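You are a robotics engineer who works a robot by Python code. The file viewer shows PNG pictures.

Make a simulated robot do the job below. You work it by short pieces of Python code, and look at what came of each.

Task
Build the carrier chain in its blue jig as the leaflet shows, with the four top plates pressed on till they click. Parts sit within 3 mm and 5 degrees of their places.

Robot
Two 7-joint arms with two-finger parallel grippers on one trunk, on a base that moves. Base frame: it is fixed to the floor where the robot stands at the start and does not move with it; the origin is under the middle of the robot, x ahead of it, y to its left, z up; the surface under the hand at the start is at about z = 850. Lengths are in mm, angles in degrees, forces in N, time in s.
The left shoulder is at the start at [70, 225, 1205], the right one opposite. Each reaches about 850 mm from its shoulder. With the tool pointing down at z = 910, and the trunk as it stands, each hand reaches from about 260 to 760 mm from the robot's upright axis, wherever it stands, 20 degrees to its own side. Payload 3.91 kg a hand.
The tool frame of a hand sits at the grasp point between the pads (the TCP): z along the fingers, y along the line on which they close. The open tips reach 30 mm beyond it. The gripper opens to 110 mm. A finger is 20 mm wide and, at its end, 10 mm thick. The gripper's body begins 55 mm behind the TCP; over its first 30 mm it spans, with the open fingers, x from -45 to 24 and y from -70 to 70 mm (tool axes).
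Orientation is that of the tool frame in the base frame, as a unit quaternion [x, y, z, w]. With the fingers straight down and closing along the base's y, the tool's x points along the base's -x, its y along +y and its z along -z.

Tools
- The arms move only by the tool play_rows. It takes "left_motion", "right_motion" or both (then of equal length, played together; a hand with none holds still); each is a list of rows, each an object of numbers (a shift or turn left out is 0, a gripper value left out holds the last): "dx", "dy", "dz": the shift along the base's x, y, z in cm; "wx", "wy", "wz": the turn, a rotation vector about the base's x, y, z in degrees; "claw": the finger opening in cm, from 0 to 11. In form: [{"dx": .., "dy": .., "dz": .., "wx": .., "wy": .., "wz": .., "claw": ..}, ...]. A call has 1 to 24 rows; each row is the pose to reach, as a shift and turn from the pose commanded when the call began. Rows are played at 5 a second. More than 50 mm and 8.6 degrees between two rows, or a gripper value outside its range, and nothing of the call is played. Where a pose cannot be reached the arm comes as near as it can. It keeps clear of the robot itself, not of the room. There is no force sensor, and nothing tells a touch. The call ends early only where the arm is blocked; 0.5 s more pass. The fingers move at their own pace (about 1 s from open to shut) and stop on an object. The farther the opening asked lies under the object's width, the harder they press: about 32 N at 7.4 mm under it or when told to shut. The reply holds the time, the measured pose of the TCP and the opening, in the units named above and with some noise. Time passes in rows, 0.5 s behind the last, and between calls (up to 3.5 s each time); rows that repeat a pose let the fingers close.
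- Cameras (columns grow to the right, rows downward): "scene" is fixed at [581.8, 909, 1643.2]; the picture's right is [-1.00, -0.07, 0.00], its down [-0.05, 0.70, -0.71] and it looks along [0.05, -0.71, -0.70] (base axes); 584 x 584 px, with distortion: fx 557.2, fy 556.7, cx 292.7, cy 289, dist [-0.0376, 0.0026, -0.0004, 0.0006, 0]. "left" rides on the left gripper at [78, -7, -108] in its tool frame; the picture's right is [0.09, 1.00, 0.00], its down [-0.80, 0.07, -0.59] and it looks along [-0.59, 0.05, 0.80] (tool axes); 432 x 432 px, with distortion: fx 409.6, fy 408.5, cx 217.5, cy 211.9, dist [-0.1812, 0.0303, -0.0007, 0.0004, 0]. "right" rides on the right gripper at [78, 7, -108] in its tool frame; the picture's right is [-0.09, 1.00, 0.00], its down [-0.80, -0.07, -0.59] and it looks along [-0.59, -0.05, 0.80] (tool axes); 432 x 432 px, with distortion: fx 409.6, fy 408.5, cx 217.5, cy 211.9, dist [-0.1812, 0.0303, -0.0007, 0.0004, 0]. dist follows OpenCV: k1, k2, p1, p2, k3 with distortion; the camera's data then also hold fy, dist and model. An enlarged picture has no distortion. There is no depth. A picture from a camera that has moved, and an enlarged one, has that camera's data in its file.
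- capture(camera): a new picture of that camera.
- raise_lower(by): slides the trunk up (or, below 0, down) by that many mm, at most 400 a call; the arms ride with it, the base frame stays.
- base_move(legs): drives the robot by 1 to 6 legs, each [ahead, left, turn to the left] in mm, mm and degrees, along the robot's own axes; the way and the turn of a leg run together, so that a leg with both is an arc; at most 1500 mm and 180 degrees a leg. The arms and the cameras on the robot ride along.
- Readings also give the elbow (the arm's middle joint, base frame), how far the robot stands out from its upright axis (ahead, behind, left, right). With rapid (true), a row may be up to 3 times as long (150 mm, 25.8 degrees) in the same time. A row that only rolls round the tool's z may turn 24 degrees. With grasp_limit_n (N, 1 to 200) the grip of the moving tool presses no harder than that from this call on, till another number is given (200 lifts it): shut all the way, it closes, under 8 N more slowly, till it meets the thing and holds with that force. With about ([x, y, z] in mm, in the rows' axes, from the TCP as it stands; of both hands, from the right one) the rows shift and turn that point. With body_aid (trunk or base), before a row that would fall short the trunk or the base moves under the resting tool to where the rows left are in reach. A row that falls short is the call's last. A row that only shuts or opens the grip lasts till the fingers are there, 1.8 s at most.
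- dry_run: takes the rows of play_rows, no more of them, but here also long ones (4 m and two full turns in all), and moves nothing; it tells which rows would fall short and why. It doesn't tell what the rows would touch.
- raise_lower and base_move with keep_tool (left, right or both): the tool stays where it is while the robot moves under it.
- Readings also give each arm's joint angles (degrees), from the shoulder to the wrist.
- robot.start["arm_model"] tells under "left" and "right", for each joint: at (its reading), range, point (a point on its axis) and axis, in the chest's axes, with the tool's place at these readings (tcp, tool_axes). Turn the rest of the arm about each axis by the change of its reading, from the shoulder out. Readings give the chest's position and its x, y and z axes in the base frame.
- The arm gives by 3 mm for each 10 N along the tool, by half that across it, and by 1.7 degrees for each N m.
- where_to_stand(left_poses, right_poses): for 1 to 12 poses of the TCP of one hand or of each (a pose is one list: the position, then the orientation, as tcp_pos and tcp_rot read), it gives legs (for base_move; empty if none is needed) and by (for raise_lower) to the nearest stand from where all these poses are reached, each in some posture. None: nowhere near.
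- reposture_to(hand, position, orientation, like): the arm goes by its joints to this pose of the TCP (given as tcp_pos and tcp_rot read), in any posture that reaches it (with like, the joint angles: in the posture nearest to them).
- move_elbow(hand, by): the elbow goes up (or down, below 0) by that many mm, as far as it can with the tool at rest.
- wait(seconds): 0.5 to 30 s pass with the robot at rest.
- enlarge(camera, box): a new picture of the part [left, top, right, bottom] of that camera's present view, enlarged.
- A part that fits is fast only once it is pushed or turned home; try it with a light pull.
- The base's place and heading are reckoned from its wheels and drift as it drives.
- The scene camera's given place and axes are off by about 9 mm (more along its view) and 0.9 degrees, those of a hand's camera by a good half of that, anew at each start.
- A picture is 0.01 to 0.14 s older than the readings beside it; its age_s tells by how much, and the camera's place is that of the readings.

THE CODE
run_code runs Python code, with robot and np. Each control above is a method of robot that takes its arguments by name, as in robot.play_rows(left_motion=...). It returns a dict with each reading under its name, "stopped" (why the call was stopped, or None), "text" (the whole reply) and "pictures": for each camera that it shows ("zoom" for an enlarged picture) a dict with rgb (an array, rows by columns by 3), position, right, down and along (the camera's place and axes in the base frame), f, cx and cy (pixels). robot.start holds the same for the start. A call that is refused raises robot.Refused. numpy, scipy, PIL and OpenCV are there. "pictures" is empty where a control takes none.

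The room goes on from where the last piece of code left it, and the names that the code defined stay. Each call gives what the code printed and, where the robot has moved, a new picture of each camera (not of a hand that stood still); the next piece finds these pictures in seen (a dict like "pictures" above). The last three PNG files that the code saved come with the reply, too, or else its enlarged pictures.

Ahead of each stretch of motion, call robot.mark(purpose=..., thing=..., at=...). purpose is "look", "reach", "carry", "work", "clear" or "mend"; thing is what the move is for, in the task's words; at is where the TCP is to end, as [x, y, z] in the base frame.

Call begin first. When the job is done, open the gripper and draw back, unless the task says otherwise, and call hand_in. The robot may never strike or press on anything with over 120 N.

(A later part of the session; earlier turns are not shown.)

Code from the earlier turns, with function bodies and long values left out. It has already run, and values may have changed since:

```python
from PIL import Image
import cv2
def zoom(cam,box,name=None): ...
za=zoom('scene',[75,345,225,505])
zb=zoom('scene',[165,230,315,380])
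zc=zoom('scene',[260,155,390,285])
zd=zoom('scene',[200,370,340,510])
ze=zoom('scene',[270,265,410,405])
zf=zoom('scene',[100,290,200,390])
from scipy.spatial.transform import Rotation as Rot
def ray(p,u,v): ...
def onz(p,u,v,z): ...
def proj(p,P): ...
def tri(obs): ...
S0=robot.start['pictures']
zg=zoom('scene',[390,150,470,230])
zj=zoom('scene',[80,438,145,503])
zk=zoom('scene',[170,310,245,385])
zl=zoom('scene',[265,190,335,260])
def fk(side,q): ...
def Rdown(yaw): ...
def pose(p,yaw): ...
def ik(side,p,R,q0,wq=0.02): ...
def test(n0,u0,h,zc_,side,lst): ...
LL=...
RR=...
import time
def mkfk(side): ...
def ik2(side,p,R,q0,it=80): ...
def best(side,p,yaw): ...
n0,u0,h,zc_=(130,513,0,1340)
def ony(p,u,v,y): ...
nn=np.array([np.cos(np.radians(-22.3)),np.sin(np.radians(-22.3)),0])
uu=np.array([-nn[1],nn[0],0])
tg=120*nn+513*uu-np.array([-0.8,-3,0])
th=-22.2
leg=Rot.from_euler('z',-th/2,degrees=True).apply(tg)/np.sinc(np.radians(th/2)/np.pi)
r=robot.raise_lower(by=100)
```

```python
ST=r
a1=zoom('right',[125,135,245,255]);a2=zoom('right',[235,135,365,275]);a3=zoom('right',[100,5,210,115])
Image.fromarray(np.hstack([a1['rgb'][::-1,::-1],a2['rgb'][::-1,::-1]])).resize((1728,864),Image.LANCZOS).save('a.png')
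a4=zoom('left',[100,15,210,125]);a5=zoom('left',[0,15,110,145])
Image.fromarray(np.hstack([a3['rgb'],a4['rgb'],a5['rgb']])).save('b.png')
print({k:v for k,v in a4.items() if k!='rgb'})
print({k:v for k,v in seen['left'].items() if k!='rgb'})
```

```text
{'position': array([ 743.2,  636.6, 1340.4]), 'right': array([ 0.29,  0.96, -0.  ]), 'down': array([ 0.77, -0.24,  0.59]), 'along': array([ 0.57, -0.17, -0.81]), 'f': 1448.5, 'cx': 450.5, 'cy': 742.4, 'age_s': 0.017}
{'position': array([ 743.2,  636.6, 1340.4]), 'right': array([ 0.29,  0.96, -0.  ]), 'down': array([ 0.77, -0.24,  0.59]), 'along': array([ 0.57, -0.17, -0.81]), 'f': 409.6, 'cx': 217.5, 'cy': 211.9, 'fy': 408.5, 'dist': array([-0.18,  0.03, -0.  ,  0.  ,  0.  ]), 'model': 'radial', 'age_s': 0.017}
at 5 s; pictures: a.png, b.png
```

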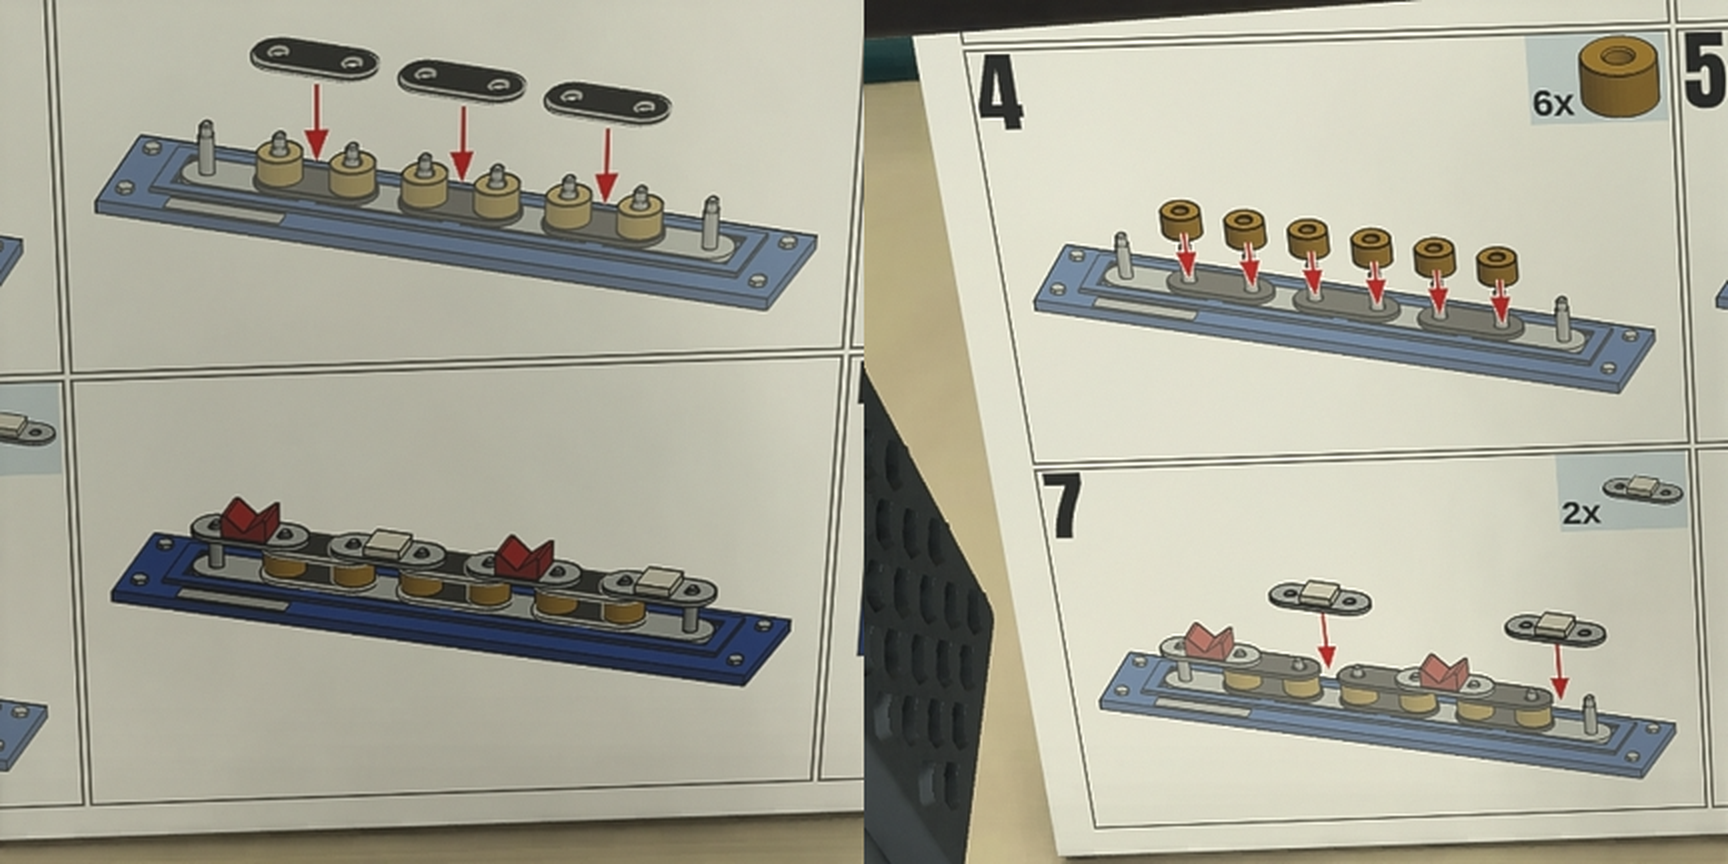

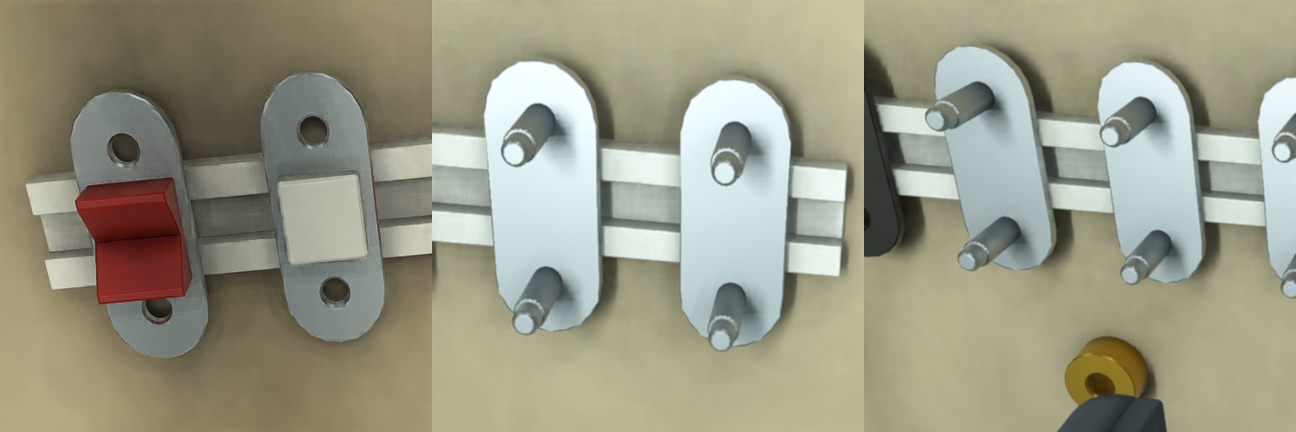

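```python
np.set_printoptions(precision=4,suppress=True,linewidth=170)
for i in range(4):
    c=robot.capture(camera='left');p=c['pictures']['left']
    print([k for k in c.keys()] if i==0 else '',p['position'],p['right'],p['along'],c.get('left_tcp_pos'),c.get('left_tcp_rot'))
print(c['text'])
b1=zoom('left',[20,110,120,210]);b2=zoom('left',[332,135,432,235]);b3=zoom('right',[10,140,110,240]);b4=zoom('right',[332,115,432,215])
Image.fromarray(np.vstack([np.hstack([b1['rgb'],b2['rgb']]),np.hstack([b3['rgb'],b4['rgb']])])).resize((1296,1296),Image.LANCZOS).save('a.png')
for s in('left','right'):
    p=ST['pictures'][s];R=Rot.from_quat(ST[s+'_tcp_rot']).as_matrix()
    print(R.T@(p['position']-ST[s+'_tcp_pos']),R.T@p['right'],R.T@p['down'],R.T@p['along'])
```

```text
['stopped', 'text', 'taken', 'pictures'] [ 743.2  636.6 1340.4] [ 0.2934  0.956  -0.0017] [ 0.5655 -0.1749 -0.806 ] None None
 [ 743.2  636.6 1340.4] [ 0.2934  0.956  -0.0017] [ 0.5655 -0.1749 -0.806 ] None None
 [ 743.2  636.6 1340.4] [ 0.2934  0.956  -0.0017] [ 0.5655 -0.1749 -0.806 ] None None
 [ 743.2  636.6 1340.4] [ 0.2934  0.956  -0.0017] [ 0.5655 -0.1749 -0.806 ] None None
taken
Traceback (most recent call last):
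  File "code15", line 10, in <module>
    p=ST['pictures'][s];R=Rot.from_quat(ST[s+'_tcp_rot']).as_matrix()
      ~~~~~~~~~~~~~~^^^
KeyError: 'left'
at 5 s; pictures: a.png
```

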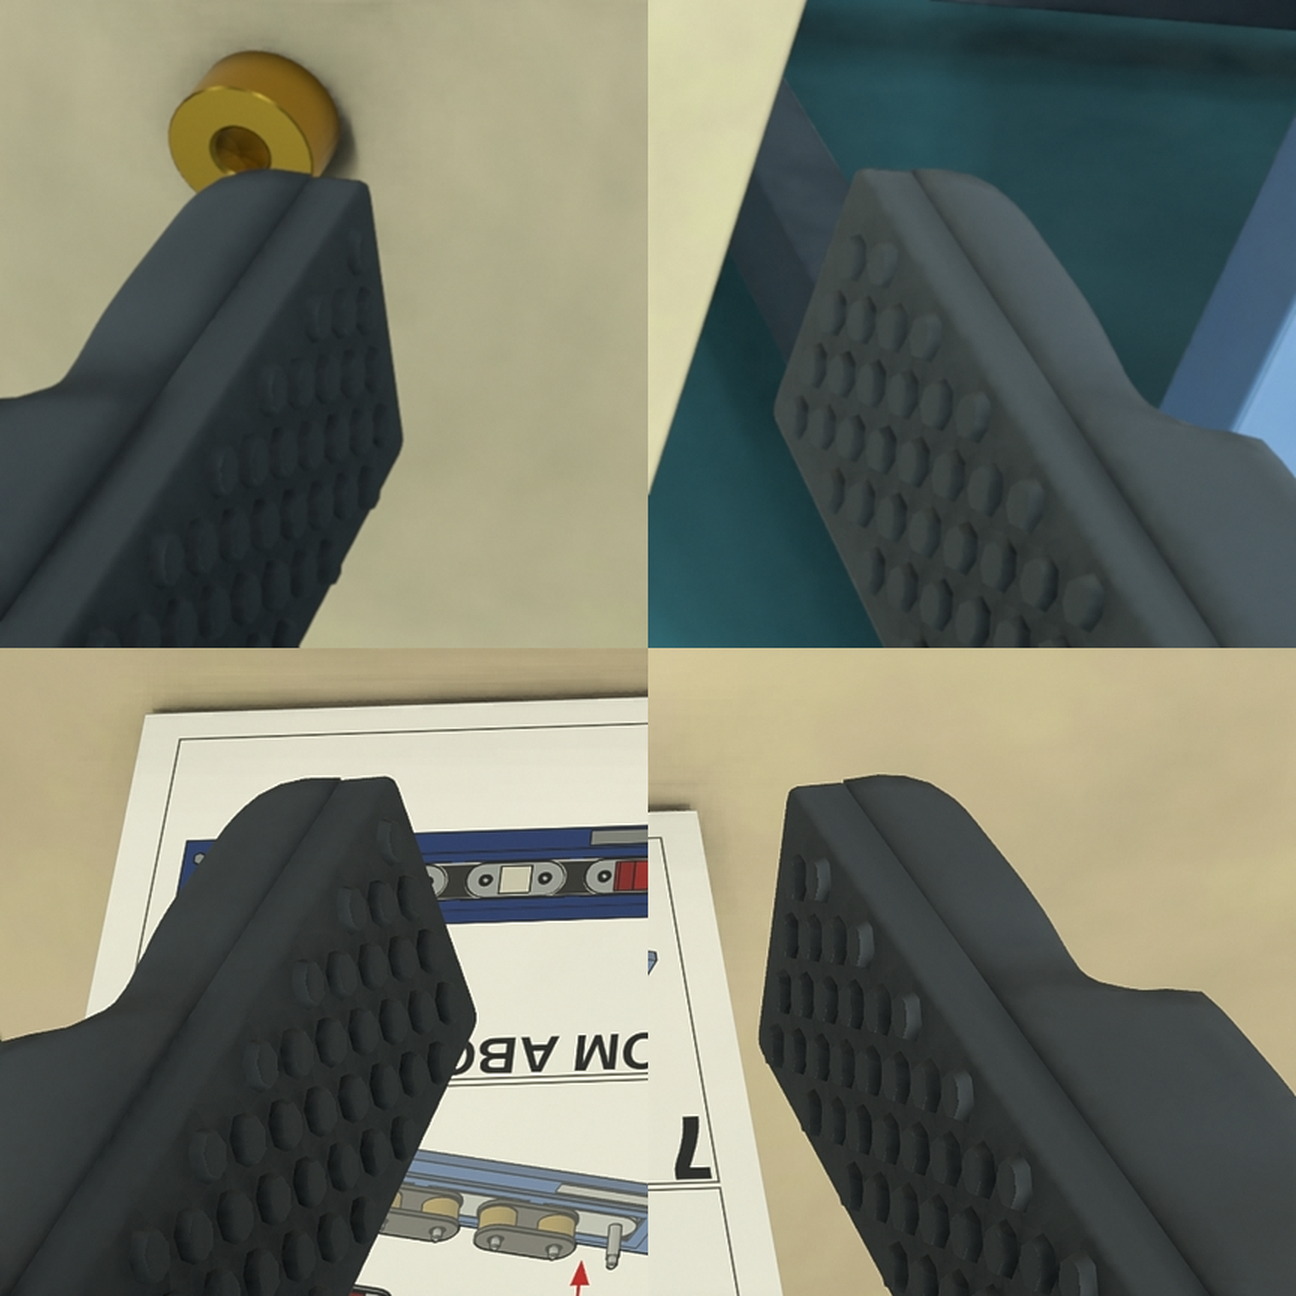

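```python
MOUNT={}
for s in('left','right'):
    out=[]
    for st,p in ((robot.start,robot.start['pictures'][s]),(ST,seen[s])):
        R=Rot.from_quat(st[s+'_tcp_rot']).as_matrix()
        print(s,R.T@(p['position']-st[s+'_tcp_pos']),R.T@p['right'],R.T@p['down'],R.T@p['along'])
print(ST['left_tcp_rot'],ST['left_tcp_pos'])
def nominal(s):
    t=np.array([78,-7 if s=='left' else 7,-108.])
    al=np.array([-78,-t[1],108.]);al/=np.linalg.norm(al)
    rt=np.cross(al,[0,0,1.]);rt/=np.linalg.norm(rt); 
    if rt[1]<0: rt=-rt
    return t,np.stack([rt,np.cross(al,rt),al],1)
for s in('left','right'): print(nominal(s))
tips={'left':[(b1,369,182,(10,-55.1,30)),(b1,403,440,(-10,-55.1,30)),(b2,208,170,(10,55.1,30)),(b2,126,412,(-10,55.1,30))],
'right':[(b3,396,131,(10,-55,30)),(b3,477,370,(-10,-55,30)),(b4,142,141,(10,55,30)),(b4,111,399,(-10,55,30))]}
for s in tips:
    R=Rot.from_quat(ST[s+'_tcp_rot']).as_matrix()
    for z,u,v,X in tips[s]:
        o,d=ray(z,(u+.5)/1.5-.5,(v+.5)/1.5-.5);o=R.T@(o-ST[s+'_tcp_pos']);d=R.T@d
        print(s,X,o+d*(30-o[2])/d[2])
```

```text
left [  78.6023   -8.057  -109.043 ] [0.0885 0.996  0.0027] [-0.7996  0.0727 -0.5961] [-0.5939  0.0507  0.8029]
left [  78.771    -5.4567 -109.9435] [0.0887 0.9961 0.0015] [-0.8015  0.0723 -0.5935] [-0.5913  0.0515  0.8048]
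right [  79.2686    8.0171 -108.4   ] [-0.0907  0.9958  0.0009] [-0.8017 -0.0724 -0.5934] [-0.5908 -0.0545  0.805 ]
right [  77.4175    7.1217 -106.9023] [-0.0879  0.9962 -0.0024] [-0.8002 -0.0721 -0.5955] [-0.5933 -0.0504  0.8034]
[0.192, 0.981, 0.0, -0.001] [818.0, 612.0, 1230.3]
(array([  78.,   -7., -108.]), array([[ 0.0894, -0.8063, -0.5847],
       [ 0.996 ,  0.0724,  0.0525],
       [-0.    , -0.587 ,  0.8096]]))
(array([  78.,    7., -108.]), array([[-0.0894, -0.8063, -0.5847],
       [ 0.996 , -0.0724, -0.0525],
       [ 0.    , -0.587 ,  0.8096]]))
left (10, -55.1, 30) [  7.5957 -53.8996  30.    ]
left (-10, -55.1, 30) [-11.6539 -53.931   30.    ]
left (10, 55.1, 30) [ 7.5756 59.6007 30.    ]
left (-10, 55.1, 30) [-12.0016  59.79    30.    ]
right (10, -55, 30) [  7.7827 -56.2608  30.    ]
right (-10, -55, 30) [-10.9431 -56.4353  30.    ]
right (10, 55, 30) [ 8.5736 52.6601 30.    ]
right (-10, 55, 30) [-10.5001  52.7687  30.    ]
at 5 s; pictures: none, as the robot has not moved
```

```python
np.set_printoptions(precision=2,suppress=True,linewidth=170)
HD=-22.2
RW=Rot.from_euler('z',HD,degrees=True).as_matrix()   # table frame (n,u,z) -> base
def toW(p): return RW.T@np.array(p,float)
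def toB(p): return RW@np.array(p,float)
def Rt(yaw,tilt=0.):  # tool rotation in table frame
    return (Rot.from_euler('z',yaw,degrees=True)*Rot.from_euler('y',-tilt,degrees=True)*Rot.from_quat([0,1,0,0])).as_matrix()
M0={}
for s,sg in(('left',1),('right',-1)):
    al=np.array([-0.5922,0.0522*sg,0.8041]);al/=np.linalg.norm(al);rt=np.array([0.0889*sg,0.996,0.0007*sg]);rt-=al*(rt@al);rt/=np.linalg.norm(rt)
    M0[s]=(np.array([78.,-7*sg,-108.]),np.stack([rt,np.cross(al,rt),al],1))
def campose(p):
    R=np.stack([p['right'],p['down'],p['along']],1);U,_,Vt=np.linalg.svd(R)
    return toW(p['position']),RW.T@U@Vt
def tool_from_cam(s,p):
    c,Rc=campose(p);R=Rc@M0[s][1].T;return c-R@M0[s][0],R
def reading(r,s): return toW(r[s+'_tcp_pos']),RW.T@Rot.from_quat(r[s+'_tcp_rot']).as_matrix()
def rv(R): return np.degrees(Rot.from_matrix(R).as_rotvec())
CMD={}
for s in('left','right'):
    p1,R1=reading(ST,s);p2,R2=tool_from_cam(s,seen[s]);print(s,p1,p2,rv(R1@Rt(0).T),rv(R2@Rt(0).T))
    CMD[s]=dict(p=(p1+p2)/2,yaw=0.,tilt=0.,claw=110.)
LAST=ST
def build(s,wps,vmax=44.,wmax=7.8,slow_end=True,slow_start=True,blend=0.,hold=0):
    """wps: list of dict(p,yaw,tilt,claw); returns list of states per row"""
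    c=CMD[s];cur=np.r_[c['p'],c['yaw'],c['tilt'],c['claw']];K=[cur]
    for w in wps:
        k=K[-1].copy()
        if 'p' in w:k[:3]=w['p']
        for i,nm in((3,'yaw'),(4,'tilt'),(5,'claw')):
            if nm in w:k[i]=w[nm]
        K.append(k)
    def dist(a,b): return max(np.linalg.norm(a[:3]-b[:3])/vmax,np.hypot(*(a[3:5]-b[3:5]))/wmax,1e-6)
    D=[K[0]]
    for i in range(1,len(K)-1):
        a,b,c_=K[i-1],K[i],K[i+1];bl=wps[i-1].get('blend',blend)
        f1=min(.5,bl/max(np.linalg.norm(a[:3]-b[:3]),1e-6));f2=min(.5,bl/max(np.linalg.norm(c_[:3]-b[:3]),1e-6))
        A=b+(a-b)*f1;C=b+(c_-b)*f2
        for t in np.linspace(0,1,12):D.append((1-t)**2*A+2*t*(1-t)*b+t*t*C)
    D.append(K[-1]);D=np.array(D)
    S=np.r_[0,np.cumsum([dist(D[i],D[i+1]) for i in range(len(D)-1)])]
    n=1
    while True:
        w=np.ones(n)
        if slow_start and n>2:w[0]=.45
        if slow_end and n>1:w[-1]=.3
        if slow_end and n>3:w[-2]=.7
        if w.sum()>=S[-1]:break
        n+=1
    t=np.cumsum(w)/w.sum()*S[-1]
    out=[np.array([np.interp(x,S,D[:,j]) for j in range(6)]) for x in t]
    return out+[out[-1]]*hold
def torows(s,states):
    c=CMD[s];R0=Rt(c['yaw'],c['tilt']);rows=[]
    for k in states:
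        d=toB(k[:3]-c['p'])/10;w=toB(rv(Rt(k[3],k[4])@R0.T))
        rows.append(dict(dx=float(d[0]),dy=float(d[1]),dz=float(d[2]),wx=float(w[0]),wy=float(w[1]),wz=float(w[2]),claw=float(np.clip(k[5],0,110)/10)))
    return rows
LOG=[]
def play(dry=False,verbose=True,**kw):
    global LAST
    st={s:kw.pop(s) for s in('left','right') if s in kw}
    n=max(len(v) for v in st.values())
    st={s:v+[v[-1]]*(n-len(v)) for s,v in st.items()}
    args={s+'_motion':torows(s,v) for s,v in st.items()}
    if dry: return robot.dry_run(**args)['text']
    r=robot.play_rows(**args,**kw);LAST=r
    for s,v in st.items():
        k=v[-1];CMD[s]=dict(p=k[:3].copy(),yaw=k[3],tilt=k[4],claw=k[5])
        p1,R1=reading(r,s);pc=robot.capture(camera=s)['pictures'][s];p2,R2=tool_from_cam(s,pc);Rc=Rt(k[3],k[4])
        LOG.append((s,k.copy(),p1,R1,p2,R2,r[s+'_gripper_width']))
        if verbose:print(f"{s} t={r['time']} n={n} cmd",k,'read-cmd',p1-k[:3],rv(R1@Rc.T),'cam-cmd',p2-k[:3],rv(R2@Rc.T),'w',r[s+'_gripper_width'],'q',np.round(r[s+'_joint angles']))
    if r['stopped']:print('STOPPED',r['stopped'],r['text'])
    return r
def mark(purpose,thing,p): robot.mark(purpose=purpose,thing=thing,at=[float(x) for x in toB(p)])
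# keep the present state's pictures
STATES=[]
def snap(s,boxes,tag=''):
    pc=robot.capture(camera=s)['pictures'][s]
    p2,R2=tool_from_cam(s,pc);p1,R1=reading(LAST,s)
    d=dict(side=s,tag=tag,full=pc,pc=p2,Rc=R2,pr=p1,Rr=R1,cmd=dict(CMD[s]),w=LAST[s+'_gripper_width'],z=[zoom(s,b) for b in boxes])
    STATES.append(d);return d
sL0=snap('left',[[130,20,220,110],[70,15,160,105],[0,15,110,145],[20,110,120,210],[332,135,432,235]],'L0')
sR0=snap('right',[[100,5,210,115],[205,0,315,110],[310,0,432,110],[20,35,100,115],[10,140,110,240],[332,115,432,215]],'R0')
for u,v in [(302,137),(297,299),(108,118),(110,283)]: print(toW(onz(a4,u,v,867)))
for u,v in [(124,148),(160,305),(313,130),(335,291)]: print(toW(onz(a3,u,v,867)))
Image.fromarray(np.hstack([z['rgb'] for z in sR0['z'][:3]])).save('a.png')
```

```text
left [ 526.12  875.71 1230.3 ] [ 525.23  877.15 1232.15] [-0.02  0.11  0.05] [-0.07  0.18  0.04]
right [ 548.69  151.34 1235.6 ] [ 549.42  151.7  1234.59] [-0.04  0.22  0.05] [0.05 0.15 0.11]
[565.97 833.81 867.  ]
[617.11 833.65 867.  ]
[565.78 774.11 867.  ]
[617.32 772.22 867.  ]
[569.44  48.86 867.  ]
[618.71  49.95 867.  ]
[569.4  108.35 867.  ]
[619.2 108.5 867. ]
at 5 s; pictures: a.png
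```

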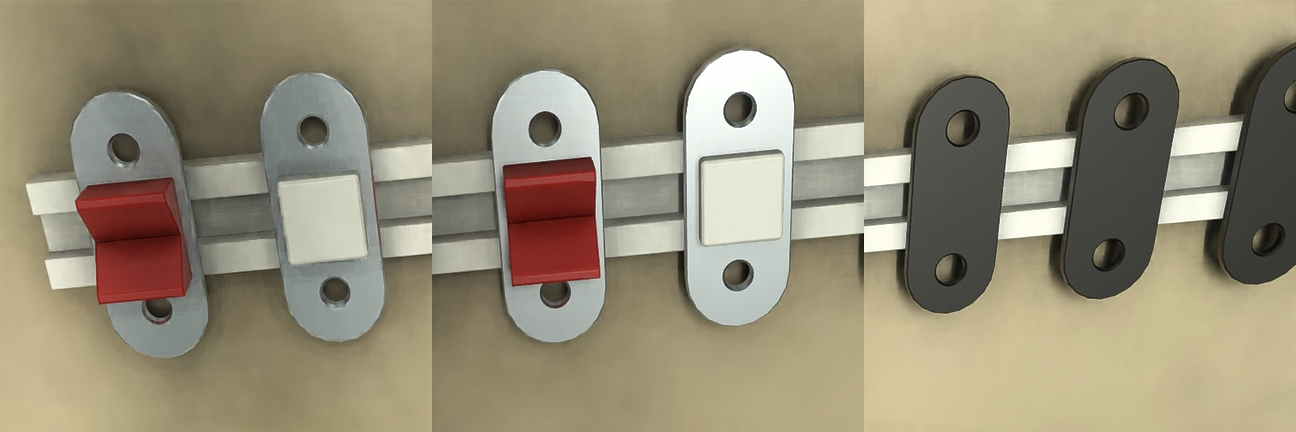

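```python
p=build('left',[dict(p=[588,832,975],claw=47)])
print(play(dry=True,left=p))
mark('reach','pin link',[591,832,893])
r=play(left=p)
sL1=snap('left',[[130,0,310,180],[170,0,270,100],[170,80,270,180],[130,130,310,310],[0,0,170,170]],'L1')
Image.fromarray(np.vstack([np.hstack([z['rgb'] for z in sL1['z'][:3]]),np.hstack([z['rgb'] for z in sL1['z'][3:]]+[sL1['full']['rgb']])])).save('a.png')
```

```text
every row is in reach
left t=8.0 n=8 cmd [588. 832. 975.   0.   0.  47.] read-cmd [-1.15  0.23  2.5 ] [-0.09 -0.13  0.05] cam-cmd [-0.91  0.59  2.47] [0.05 0.03 0.02] w 46.8 q [-54. 136.  26. 105. -48.  15. 143.]
at 8 s; pictures: scene, left, a.png
```

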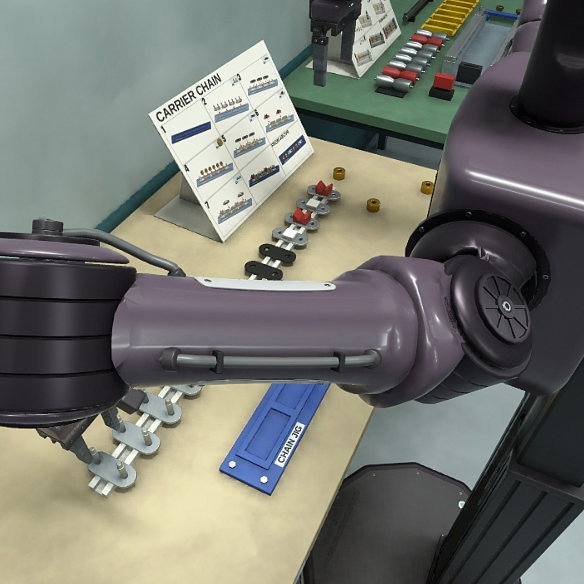

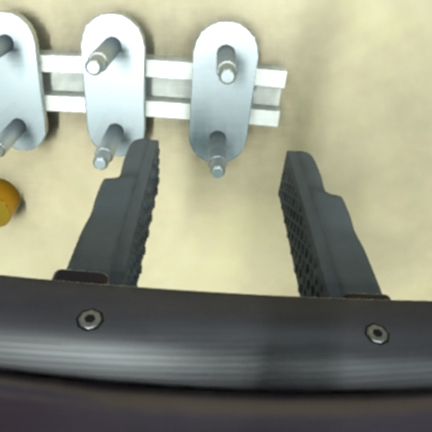

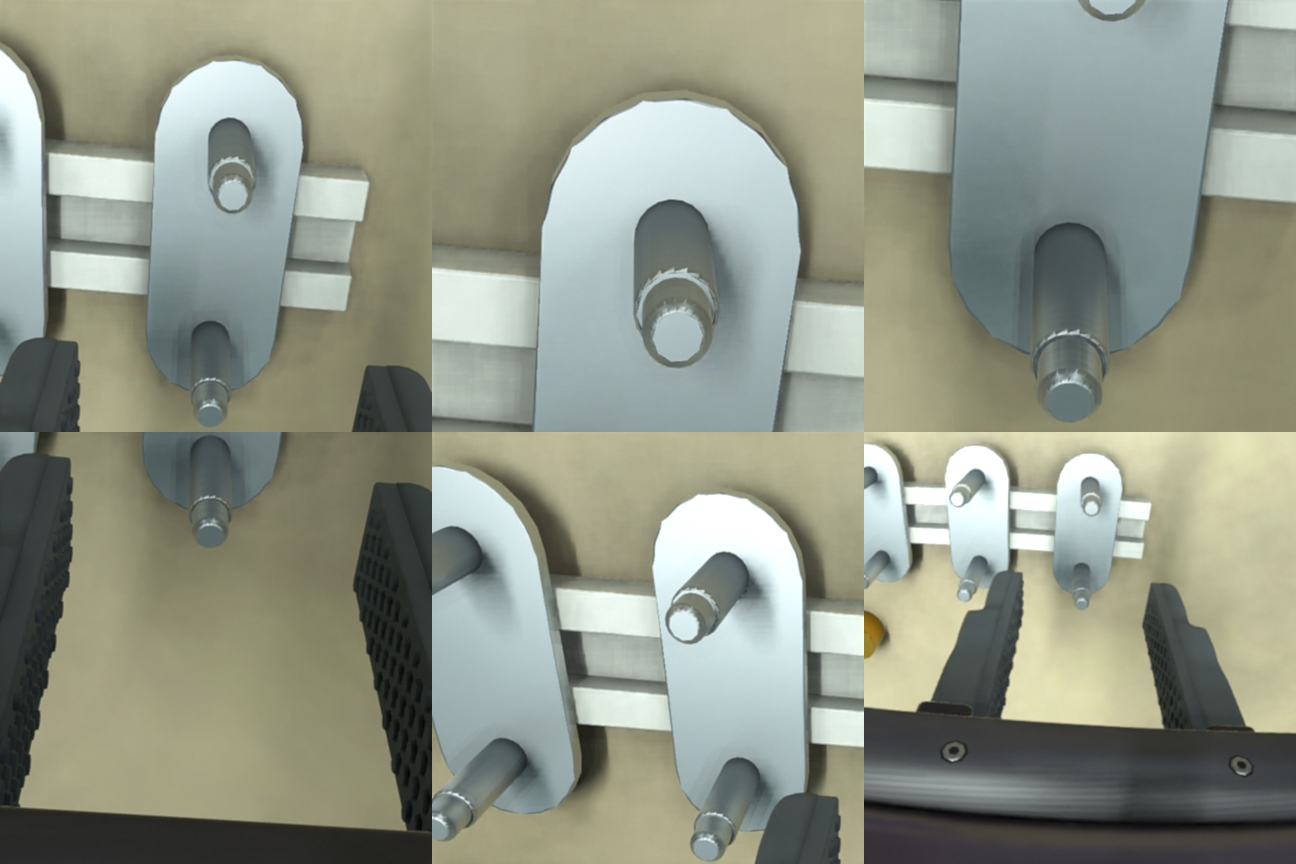

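```python
from scipy.ndimage import map_coordinates, gaussian_filter
from PIL import ImageDraw
def rmat(w): 
    return cv2.Rodrigues(np.radians(np.array(w,float)))[0]
def circ(cx,cy,z,r,n=24,a0=0,a1=360):
    a=np.radians(a0+(np.arange(n)+.5)/n*(a1-a0));c,s=np.cos(a),np.sin(a)
    return np.stack([cx+r*c,cy+r*s,z+0*a],1),np.stack([-s,c,0*a],1)
def seg(A,B,n=8,m=0.08):
    A=np.array(A,float);B=np.array(B,float);t=np.linspace(m,1-m,n)[:,None];d=(B-A)/np.linalg.norm(B-A)
    return A+t*(B-A),np.tile(d,(n,1))
def sil(cx,cy,r,z0,z1,cam,n=6):
    v=np.array([cam[0]-cx,cam[1]-cy]);d=max(np.hypot(*v),r*1.01);a=np.arctan2(v[1],v[0]);b=np.arccos(r/d)
    return [seg([cx+r*np.cos(a+k*b),cy+r*np.sin(a+k*b),z0],[cx+r*np.cos(a+k*b),cy+r*np.sin(a+k*b),z1],n,.15) for k in(1,-1)]
def stadium(a,r,z):
    return [circ(a,0,z,r-.1,16,-90,90),circ(-a,0,z,r-.1,16,90,270),seg([-a,r,z],[a,r,z],14,.03),seg([-a,-r,z],[a,-r,z],14,.03)]
def in_stad(X,a,r,z0,z1,e): return (np.hypot(np.maximum(np.abs(X[...,0])-a,0),X[...,1])<r-e)&(X[...,2]>z0+e)&(X[...,2]<z1-e)
def in_cyl(X,cx,r,z0,z1,e): return (np.hypot(X[...,0]-cx,X[...,1])<r-e)&(X[...,2]>z0+e)&(X[...,2]<z1-e)
def in_box(X,lo,hi,e): return np.all((X>np.array(lo)+e)&(X<np.array(hi)-e),-1)
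# object kinds: origin at the centre of the top face of the plate / roller
def cur_link(D,cam,o):
    a,r=D['a'],D['r'];C=stadium(a,r,0)+stadium(a,r,-D['t'])
    for x in(a,-a):
        C+=[circ(x,0,0,D['rp'],20),circ(x,0,D['ht'],D['rt'],16),circ(x,0,D['hs'],D['rp'],16)]+sil(x,0,D['rp'],0,D['hs'],cam)+sil(x,0,D['rn'],D['hs']+1,D['ht']-1.5,cam,3)
    return C
def ins_link(D,X,e,o):
    m=in_stad(X,D['a'],D['r'],-D['t'],0,e)
    for x in(D['a'],-D['a']): m|=in_cyl(X,x,D['rp'],-1,D['hs'],e)|in_cyl(X,x,D['rn'],0,D['ht']-.7,e)
    return m
def cur_rail(D,cam,o):
    C=[]
    for y in(D['ro'],D['ri'],-D['ri'],-D['ro']): C.append(seg([y,o['u0'],0],[y,o['u1'],0],int((o['u1']-o['u0'])/3),0.01))
    return C
def ins_none(D,X,e,o): return np.zeros(X.shape[:-1],bool)
KIND={'link':(cur_link,ins_link),'rail':(cur_rail,ins_none)}
def in_hand(X,w,e=-1.0):
    Y=np.abs(X[...,1])-w/2;x=np.abs(X[...,0]);z=X[...,2]
    f=(x<10.5-e)&(Y>-.6+e)&(z<30-e)&(Y<np.where(z>8,11.5,19)-e)
    return f|((z<-50)&(X[...,0]<28)&(np.abs(X[...,1])<75))
PAR=dict(a=25.,r=17.,t=5.,rp=5.,hs=31.,rn=4.,ht=40.,rt=2.8,ro=16.,ri=6.)
for s in('left','right'):
    for k in('x','y','z','rx','ry','rz'):PAR[s+'.m'+k]=0.
P6=('x','y','z','rx','ry','rz')
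def getp(P,n): return np.array([P[n+k] for k in P6])
def setp(P,n,v):
    for k,x in zip(P6,v):P[n+k]=float(x)
def cam_in_tool(P,s):
    m=getp(P,s+'.m');return M0[s][0]+m[:3],rmat(m[3:])@M0[s][1]
def state_init(d):
    c=d['cmd'];Rc=Rt(c['yaw'],c['tilt'])
    d['p0']=(d['pc']+d['pr'])/2;d['R0']=rmat((rv(d['Rc']@Rc.T)+rv(d['Rr']@Rc.T))/2)@Rc
    if d['tag']+'.x' not in PAR:setp(PAR,d['tag']+'.',np.zeros(6))
    for z in d['z']:
        if 'im' not in z:z['im']=gaussian_filter(np.sqrt(z['rgb'].astype(np.float32)+8)*16,(0.8,0.8,0))
def tool_pose(P,d):
    m=getp(P,d['tag']+'.');return d['p0']+m[:3],rmat(m[3:])@d['R0']
def cam_pose(P,d):
    p,R=tool_pose(P,d);t,Q=cam_in_tool(P,d['side']);return p+R@t,R@Q
OBJ={}
def addobj(name,kind,v,**kw): OBJ[name]=dict(kind=kind,**kw);setp(PAR,name+'.',v)
def obj_pose(P,name,d=None):
    m=getp(P,name+'.');o=OBJ[name]
    if 'zkey' in o:m[2]+=sum(P[k] for k in o['zkey'])
    R=rmat([m[3],m[4],0])@rmat([0,0,m[5]]);p=m[:3]
    if o.get('held'):
        tp,tR=tool_pose(P,d);F=tR@Rt(0).T   # frame riding with the tool, z up
        return tp+F@p,F@R
    return p,R
def obj_curves(P,name,d,c):
    p,R=obj_pose(P,name,d);C=KIND[OBJ[name]['kind']][0](P,R.T@(c-p),OBJ[name])
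    return np.vstack([x[0] for x in C])@R.T+p,np.vstack([x[1] for x in C])@R.T
def pj(z,c,Rc,X):
    Y=(X-c)@Rc;return np.stack([z['cx']+z['f']*Y[:,0]/Y[:,2],z['cy']+z['f']*Y[:,1]/Y[:,2]],1)
def visible(P,d,X,c,occ):
    v=c-X;v/=np.linalg.norm(v,axis=1)[:,None];st=np.r_[np.arange(.7,12,.6),np.arange(12,110,1.5)]
    Y=X[:,None]+v[:,None]*st[None,:,None];tp,tR=tool_pose(P,d)
    m=in_hand((Y-tp)@tR,d['w']+d.get('wadd',0))
    for n in occ:
        p,R=obj_pose(P,n,d);m|=KIND[OBJ[n]['kind']][1](P,(Y-p)@R,0.12,OBJ[n])
    return ~m.any(1)
def associate(P,d,names,occ,win,thr=2.0):
    c,Rc=cam_pose(P,d);out=[]
    for n in names:
        X,T=obj_curves(P,n,d,c);vis=visible(P,d,X,c,occ);dep=(X-c)@Rc[:,2]
        for zi,z in enumerate(d['z']):
            U=pj(z,c,Rc,X);Tn=pj(z,c,Rc,X+T*.1)-U;Tn/=np.linalg.norm(Tn,axis=1)[:,None]+1e-9;N=np.stack([-Tn[:,1],Tn[:,0]],1)
            ppm=z['f']/np.median(dep);W=max(win*ppm,2.);H=z['im'].shape[0]
            I=np.where(vis&np.all((U>W+3)&(U<H-W-4),1))[0]
            if len(I)==0:continue
            ss=np.arange(-W-1,W+1.01,.5);G=U[I,None,None]+N[I,None,None]*ss[None,:,None,None]+Tn[I,None,None]*np.array([-1.5,0,1.5])[None,None,:,None]
            pr=np.stack([map_coordinates(z['im'][...,k],[G[...,1],G[...,0]],order=1,mode='nearest').mean(2) for k in range(3)],-1)
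            g=np.linalg.norm(pr[:,2:]-pr[:,:-2],axis=-1);s1=ss[1:-1]
            pk=np.zeros_like(g,bool);pk[:,1:-1]=(g[:,1:-1]>=g[:,:-2])&(g[:,1:-1]>g[:,2:])&(g[:,1:-1]>thr)
            sc=np.where(pk,np.sqrt(g)*np.exp(-(s1/W)**2*1.0),0);j=np.clip(sc.argmax(1),1,len(s1)-2);k=np.arange(len(I));ok=sc.max(1)>0
            den=g[k,j-1]-2*g[k,j]+g[k,j+1];off=s1[j]+.25*(g[k,j-1]-g[k,j+1])/np.where(np.abs(den)>1e-6,den,-1e-6)
            wt=np.clip(g[k,j]/8,.3,1)
            if ok.any():out.append((n,zi,I[ok],(U[I]+N[I]*off[:,None])[ok],N[I][ok],wt[ok]))
    return out
def fit(views,free,wins=(2,1,.6,.4),extra=None,verbose=True,sig=1.0):
    """views: list of (state,names,occ); free: dict key->(prior mean or None, sigma)"""
    keys=list(free);mu=np.array([PAR[k] if free[k][0] is None else free[k][0] for k in keys]);sg=np.array([free[k][1] for k in keys])
    for win in wins:
        AS=[associate(PAR,d,n,o,win) for d,n,o in views]
        def edge(P):
            R=[]
            for (d,names,occ),A in zip(views,AS):
                c,Rc=cam_pose(P,d);cache={}
                for n,zi,I,E,N,wt in A:
                    if n not in cache:cache[n]=obj_curves(P,n,d,c)[0]
                    R.append(((pj(d['z'][zi],c,Rc,cache[n][I])-E)*N).sum(1)*wt/sig)
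            return np.concatenate(R) if R else np.zeros(0)
        x=np.array([PAR[k] for k in keys])
        def allr(x):
            P=dict(PAR);P.update(zip(keys,x));e=edge(P)
            return np.r_[e,(x-mu)/sg,extra(P) if extra else []],len(e)
        for it in range(3):
            r0,ne=allr(x);J=np.stack([(allr(x+1e-3*np.eye(len(x))[i])[0]-r0)/1e-3 for i in range(len(x))],1)
            dx=np.zeros(len(x))
            for k in range(8):
                rr=r0+J@dx;w=np.ones(len(rr));sc=max(.6,1.5*np.median(np.abs(rr[:ne]))) if ne else 1;w[:ne]=1/(1+(rr[:ne]/sc)**2)
                Hs=J.T@(J*w[:,None]);dx=-np.linalg.solve(Hs,J.T@(w*r0))
            x=x+dx
            if np.abs(dx).max()<.05:break
        PAR.update(zip(keys,map(float,x)))
    r0,ne=allr(x);sd=dict(zip(keys,np.sqrt(np.diag(np.linalg.inv(Hs)))))
    if verbose:print('edges',ne,'median px',round(float(np.median(np.abs(r0[:ne]))*sig),2) if ne else None,'extra',np.round(extra(PAR),1) if extra else '')
    return sd
def overlay(views,name='a.png',sc=1.5,cols=3,sel=None):
    ims=[]
    for d,names,occ in views:
        c,Rc=cam_pose(PAR,d);XS=[]
        for n in names:
            X,_=obj_curves(PAR,n,d,c);XS.append(X[visible(PAR,d,X,c,occ)])
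        X=np.vstack(XS)
        for zi,z in enumerate(d['z']):
            if sel is not None and zi not in sel:continue
            H=int(432*sc);im=Image.fromarray(z['rgb']).resize((H,H),Image.LANCZOS);dr=ImageDraw.Draw(im)
            for u,v in (pj(z,c,Rc,X)+.5)*sc:dr.rectangle([u-1,v-1,u+.5,v+.5],fill=(255,0,255))
            ims.append(np.array(im))
    while len(ims)%cols:ims.append(ims[0]*0)
    Image.fromarray(np.vstack([np.hstack(ims[i:i+cols]) for i in range(0,len(ims),cols)])).save(name)
def fr(name,sp,sr,which=P6,mean=None): return {name+k:(None if mean is None else mean,sp if len(k)==1 else sr) for k in which}
for d in STATES:state_init(d)
# clicked points
sL0['z'].append(a4);state_init(sL0)
addobj('k1','link',[591.5,833,0,0,0,0],zkey=('zr','t'));addobj('k2','link',[591.5,773,0,0,0,0],zkey=('zr','t'));addobj('k3','link',[591.5,713,0,0,0,0],zkey=('zr','t'));addobj('k4','link',[591.5,653,0,0,0,0],zkey=('zr','t'))
PAR['zr']=862.
def rs(u,v): return (u+.5)/1.5-.5,(v+.5)/1.5-.5
CL=[(sL1,sL1['z'][1],'k1',-1,'ht',246,334),(sL1,sL1['z'][2],'k1',1,'ht',206,400),(sL1,sL1['z'][4],'k2',-1,'ht',252,193),(sL1,sL1['z'][4],'k2',1,'ht',275,415),
(sL0,a4,'k1',-1,'ht',295,171),(sL0,a4,'k1',1,'ht',289,340),(sL0,a4,'k2',-1,'ht',82,153),(sL0,a4,'k2',1,'ht',93,323),
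(sL1,sL1['z'][1],'k1',-1,0,240,237),(sL1,sL1['z'][2],'k1',1,0,207,252),(sL0,a4,'k1',-1,0,302,137),(sL0,a4,'k1',1,0,297,299),(sL0,a4,'k2',-1,0,108,118),(sL0,a4,'k2',1,0,110,283)]
PAR['fx']=10.;PAR['fw']=0.
FT={'left':[(z,*rs(u,v),np.sign(X[0]),np.sign(X[1]),110.2) for z,u,v,X in tips['left']]+[(sL1['z'][3],70,458-432,1,-1,46.8),(sL1['z'][3],374,483-432,1,1,46.8),(sL1['z'][3],354,588-432,-1,1,46.8)],
'right':[(z,*rs(u,v),np.sign(X[0]),np.sign(X[1]),109.9) for z,u,v,X in tips['right']]}
def fing_res(P,s):
    t,Q=cam_in_tool(P,s);return np.concatenate([pj(z,t,Q,np.array([[sx*P['fx'],sy*(w/2+P['fw']),30.]]))[0]-[u,v] for z,u,v,sx,sy,w in FT[s]])
def ex(P):
    R=[]
    for d,z,n,sx,h,u,v in CL:
        p,Q=obj_pose(P,n);c,Rc=cam_pose(P,d);R.append(pj(z,c,Rc,(p+Q@[sx*P['a'],0,P[h] if h else 0])[None])[0]-[u,v])
    return np.r_[np.concatenate(R)/1.5,fing_res(P,'left')]
free={**fr('left.m',4,.5,mean=0),**fr('L0.',.6,.08,mean=0),**fr('L1.',.6,.08,mean=0),**fr('k1.',20,5,('x','y','rz')),**fr('k2.',20,5,('x','y','rz')),'zr':(None,20),'ht':(None,10),'a':(25,1),'fx':(10,.5),'fw':(0,1)}
sd=fit([],free,wins=(1,1),extra=ex)
print({k:(round(PAR[k],2),round(sd[k],2)) for k in free})
overlay([(sL1,['k1','k2','k3'],['k1','k2','k3'])],sc=1.25)
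```

```text
edges 0 median px None extra [ 0.2 -0.4  0.1 -0.9  0.7 -0.5 -0.8  0.8 -1.7  0.6 -0.4  0.6 -0.6 -0.3 -1.7  0.6  0.1  0.3 -0.6  1.1  1.   0.1  1.4 -1.3 -0.4  0.7  2.9 -1.3 -0.2 -0.7 -0.   2.1  0.9
  1.1 -1.2  0.6  0.3 -0.1  1.   0.1 -0.6 -5.2]
{'left.mx': (1.79, np.float64(0.52)), 'left.my': (-1.77, np.float64(0.44)), 'left.mz': (-0.07, np.float64(0.53)), 'left.mrx': (-0.07, np.float64(0.13)), 'left.mry': (0.1, np.float64(0.18)), 'left.mrz': (-0.15, np.float64(0.08)), 'L0.x': (-0.0, np.float64(0.57)), 'L0.y': (0.13, np.float64(0.54)), 'L0.z': (-0.03, np.float64(0.6)), 'L0.rx': (0.06, np.float64(0.07)), 'L0.ry': (0.02, np.float64(0.08)), 'L0.rz': (0.02, np.float64(0.08)), 'L1.x': (0.01, np.float64(0.57)), 'L1.y': (-0.13, np.float64(0.54)), 'L1.z': (0.03, np.float64(0.59)), 'L1.rx': (-0.01, np.float64(0.08)), 'L1.ry': (-0.04, np.float64(0.08)), 'L1.rz': (-0.02, np.float64(0.08)), 'k1.x': (589.21, np.float64(1.03)), 'k1.y': (833.42, np.float64(0.59)), 'k1.rz': (0.23, np.float64(0.23)), 'k2.x': (589.47, np.float64(1.05)), 'k2.y': (772.95, np.float64(0.75)), 'k2.rz': (-0.03, np.float64(0.38)), 'zr': (860.83, np.float64(2.26)), 'ht': (39.43, np.float64(0.64)), 'a': (25.2, np.float64(0.21)), 'fx': (9.64, np.float64(0.06)), 'fw': (0.96, np.float64(0.17))}
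at 8 s; pictures: a.png
```

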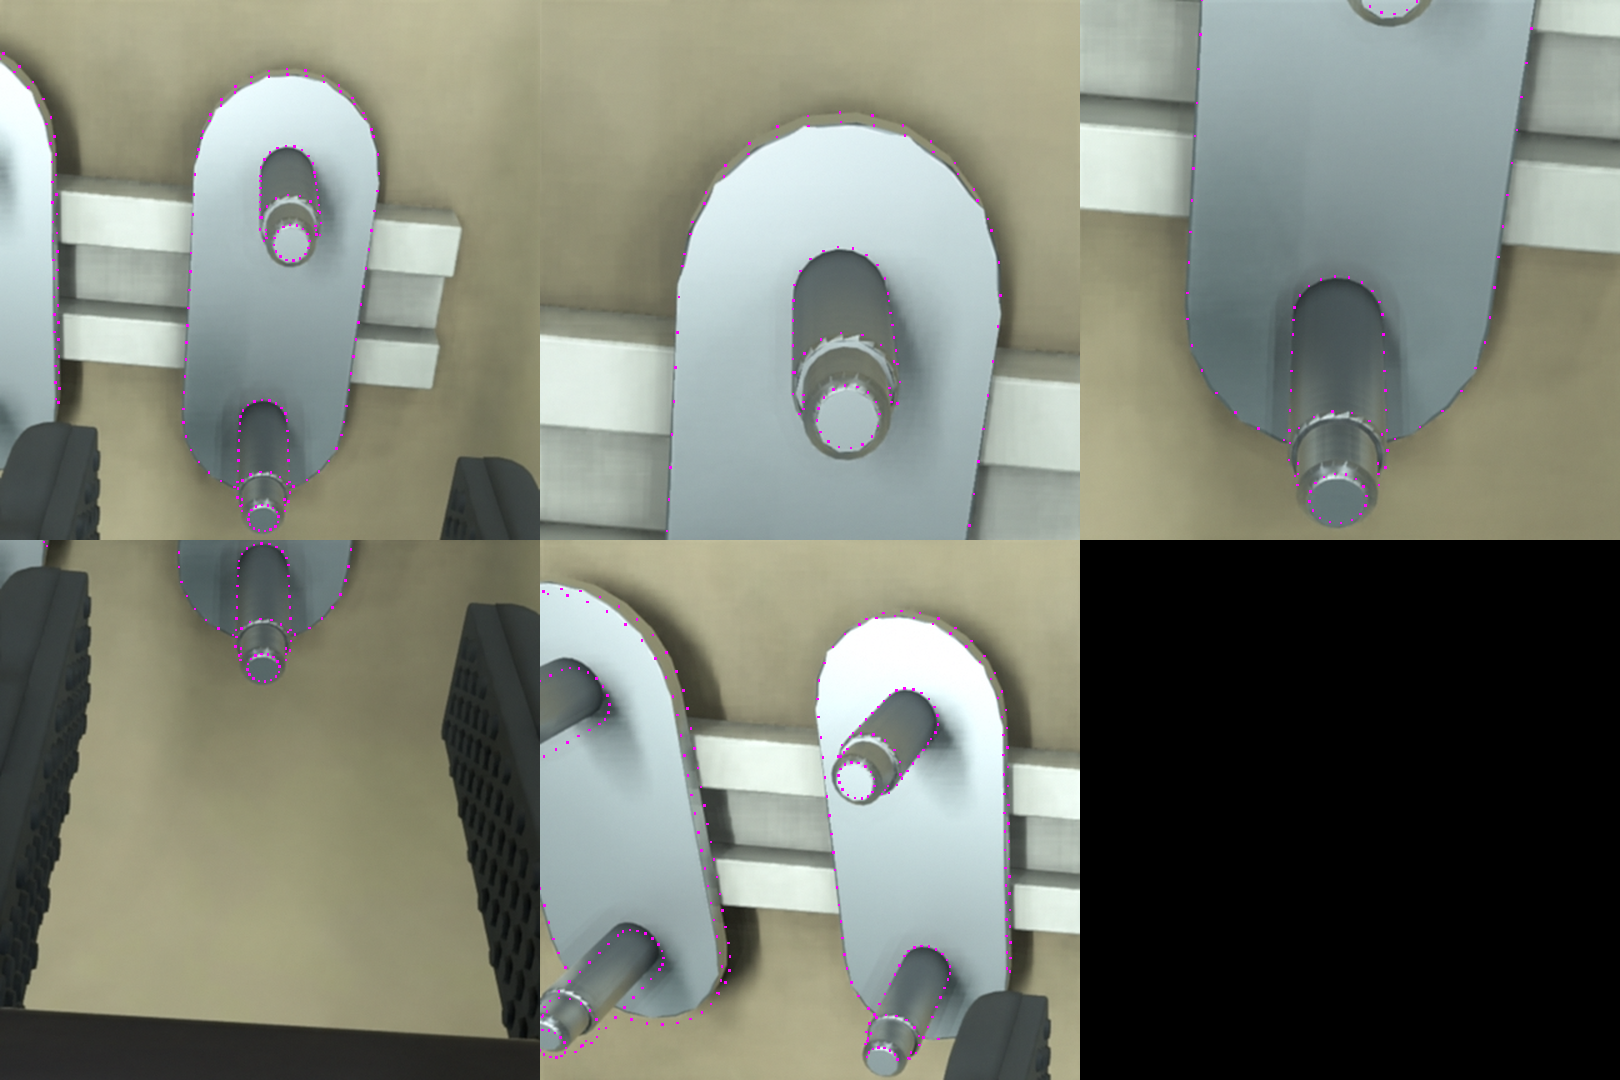

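```python
M0['scene']=(np.zeros(3),np.eye(3));setp(PAR,'scene.m',np.zeros(6))
def scene_state(tag,zs):
    c,R=campose(S0['scene']);d=dict(side='scene',tag=tag,p0=c,R0=R,w=1e4,z=zs)
    if tag+'.x' not in PAR:setp(PAR,tag+'.',np.zeros(6))
    for z in zs:
        if 'im' not in z:z['im']=gaussian_filter(np.sqrt(z['rgb'].astype(np.float32)+8)*16,(0.8,0.8,0))
    return d
sS=scene_state('S',[zj,za])
for n in('k3','k4'):PAR[n+'.x']=589.4
PAR['k3.y']=712.6;PAR['k4.y']=652.3
addobj('rail','rail',[589.3,0,0,0,0,0],zkey=('zr',),u0=640,u1=860)
CLS=[(sS,zj,'k1',1,'ht',108,100),(sS,zj,'k1',-1,'ht',353,227),(sS,za,'k4',1,'ht',345,57),(sS,za,'k4',-1,'ht',436,96),(sS,za,'k2',1,'ht',178,261),(sS,za,'k2',-1,'ht',275,309),(sS,zj,'k1',1,0,163,212),(sS,zj,'k1',-1,0,400,338)]
CL0=CL;CL=CLS
fit([],fr('S.',15,1,mean=0),wins=(1,1),extra=ex)
KS=['k1','k2','k3','k4']
V=[(sL0,KS+['rail'],KS),(sL1,KS[:3]+['rail'],KS),(sS,KS+['rail'],KS)]
FT['left']=FT['left'][:-1]
free={**fr('left.m',4,.5,mean=0),**fr('L0.',.6,.08,mean=0),**fr('L1.',.6,.08,mean=0),**fr('S.',15,1,mean=0),'zr':(None,20),'fx':(10,.5),'fw':(0,1),**fr('rail.',5,2,('x','rz'))}
for n in KS:free.update(fr(n+'.',5,3,('x','y','rz')))
free.update({k:(None,2) for k in('a','r','t','rp','hs','rn','ht','rt','ro','ri')})
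t0=time.time()
sd=fit(V,free,wins=(1.5,1,.6,.45),extra=lambda P:fing_res(P,'left'))
print(time.time()-t0)
def show(keys,sd): print(' '.join(f"{k}={PAR[k]:.2f}±{sd[k]:.2f}" for k in keys))
show(free,sd)
overlay([V[1]],sc=1.25,sel=[1,2,4]);overlay([V[2]],'b.png',sc=584/432*1.4,cols=2) if False else None
```

```text
edges 0 median px None extra [-0.  -0.3 -0.1  0.  -0.  -0.4  0.5  0.8 -0.8 -0.4 -0.7 -0.2  0.1  0.5  0.5 -0.1 -0.2 -0.7 -0.   2.1  0.9  1.1 -1.2  0.6  0.3 -0.1  1.   0.1 -0.6 -5.2]
edges 3707 median px 0.28 extra [-0.3 -0.4  0.1  0.8  0.7  0.7 -0.9 -1.   0.4 -0.   0.2 -0.1]
6.210073232650757
left.mx=1.76±0.35 left.my=-1.34±0.23 left.mz=0.23±0.52 left.mrx=0.03±0.06 left.mry=0.02±0.07 left.mrz=-0.06±0.06 L0.x=-0.23±0.45 L0.y=0.34±0.45 L0.z=-0.12±0.58 L0.rx=0.04±0.06 L0.ry=0.01±0.06 L0.rz=-0.01±0.06 L1.x=0.21±0.44 L1.y=-0.36±0.44 L1.z=0.11±0.58 L1.rx=-0.01±0.06 L1.ry=-0.01±0.06 L1.rz=0.01±0.06 S.x=-6.03±1.32 S.y=0.07±1.17 S.z=2.27±1.66 S.rx=0.41±0.04 S.ry=1.18±0.06 S.rz=-0.11±0.08 zr=862.22±1.27 fx=9.55±0.06 fw=0.84±0.19 rail.x=591.59±1.34 rail.rz=0.18±0.08 k1.x=589.04±0.63 k1.y=832.97±0.44 k1.rz=0.13±0.09 k2.x=589.20±0.63 k2.y=773.05±0.49 k2.rz=0.15±0.09 k3.x=589.38±0.65 k3.y=713.12±0.60 k3.rz=0.14±0.10 k4.x=589.49±0.68 k4.y=653.20±0.75 k4.rz=0.14±0.12 a=24.95±0.08 r=16.73±0.05 t=5.72±0.07 rp=4.90±0.02 hs=30.63±0.13 rn=3.95±0.03 ht=38.89±0.15 rt=2.86±0.02 ro=16.89±0.06 ri=7.17±0.03
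at 8 s; pictures: a.png
```

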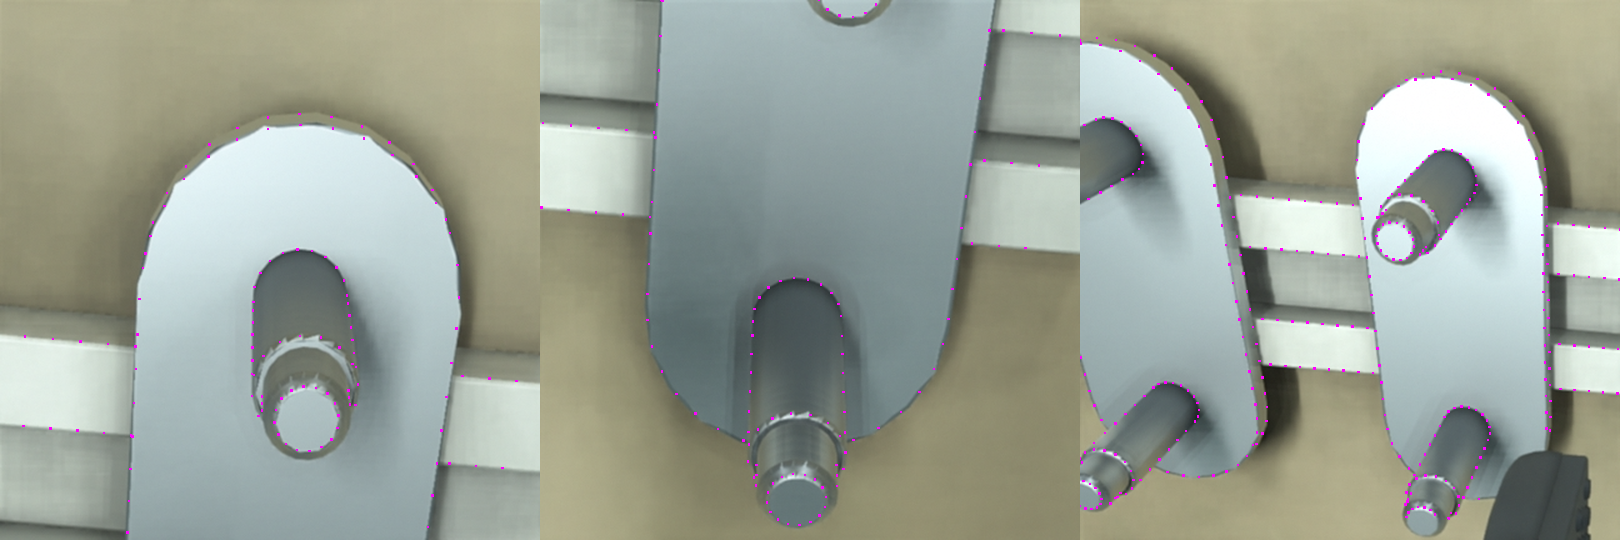

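```python
PAR.update(a=25.,la=43.,lw=18.,pd=4.,oa=203.,ow=28.,pp=100.)
def rect(cx,a,w,z,n1=14,n2=8): return [seg([cx-a,w,z],[cx+a,w,z],n1),seg([cx-a,-w,z],[cx+a,-w,z],n1),seg([cx+a,-w,z],[cx+a,w,z],n2),seg([cx-a,-w,z],[cx-a,w,z],n2)]
def cur_jig(D,cam,o):
    C=[]
    for i in(-1.5,-.5,.5,1.5): C+=rect(i*D['pp'],D['la'],D['lw'],0)+rect(i*D['pp'],D['la'],D['lw'],-D['pd'])
    return C+rect(0,D['oa'],D['ow'],0,50,12)
def ins_jig(D,X,e,o):
    xx=np.abs(np.abs(np.abs(X[...,0])-D['pp'])-D['pp']/2)
    return in_box(X,[-D['oa'],-D['ow'],-20],[D['oa'],D['ow'],0],e)&~((xx<D['la']+e)&(np.abs(X[...,1])<D['lw']+e)&(X[...,2]>-D['pd']-e))
KIND['jig']=(cur_jig,ins_jig)
def back(d,z,u,v,h):
    c,Rc=cam_pose(PAR,d);r_=Rc@[(u-z['cx'])/z['f'],(v-z['cy'])/z['f'],1];return c+r_*(h-c[2])/r_[2]
sS=scene_state('S',[zj,za,zd,ze,zb,zc,zk,zl,zf,zg])
for z_,u,v in [(zd,190,333),(zd,275,375),(zd,380,191),(zd,297,153),(ze,227,223),(ze,301,251),(ze,372,125),(ze,299,102),(zd,149,352),(zd,284,414),(ze,400,118)]: print(back(sS,z_,u,v,862))
for z_,u,v in [(zf,177,108),(zf,395,166),(zf,152,469),(zc,355,69),(zc,509,211),(zg,276,249)]: print('roller',back(sS,z_,u,v,868))
```

```text
[428.13 713.71 862.  ]
[392.09 714.33 862.  ]
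[391.86 628.09 862.  ]
[428.71 627.48 862.  ]
[428.79 412.59 862.  ]
[392.64 412.78 862.  ]
[392.86 325.76 862.  ]
[429.27 327.43 862.  ]
[437.84 727.12 862.  ]
[382.04 726.22 862.  ]
[382.76 315.48 862.  ]
roller [763.41 560.57 868.  ]
roller [686.09 549.27 868.  ]
roller [680.72 679.14 868.  ]
roller [592.6  -45.38 868.  ]
roller [471.46  37.39 868.  ]
roller [379.29 -91.15 868.  ]
at 8 s; pictures: none, as the robot has not moved
```

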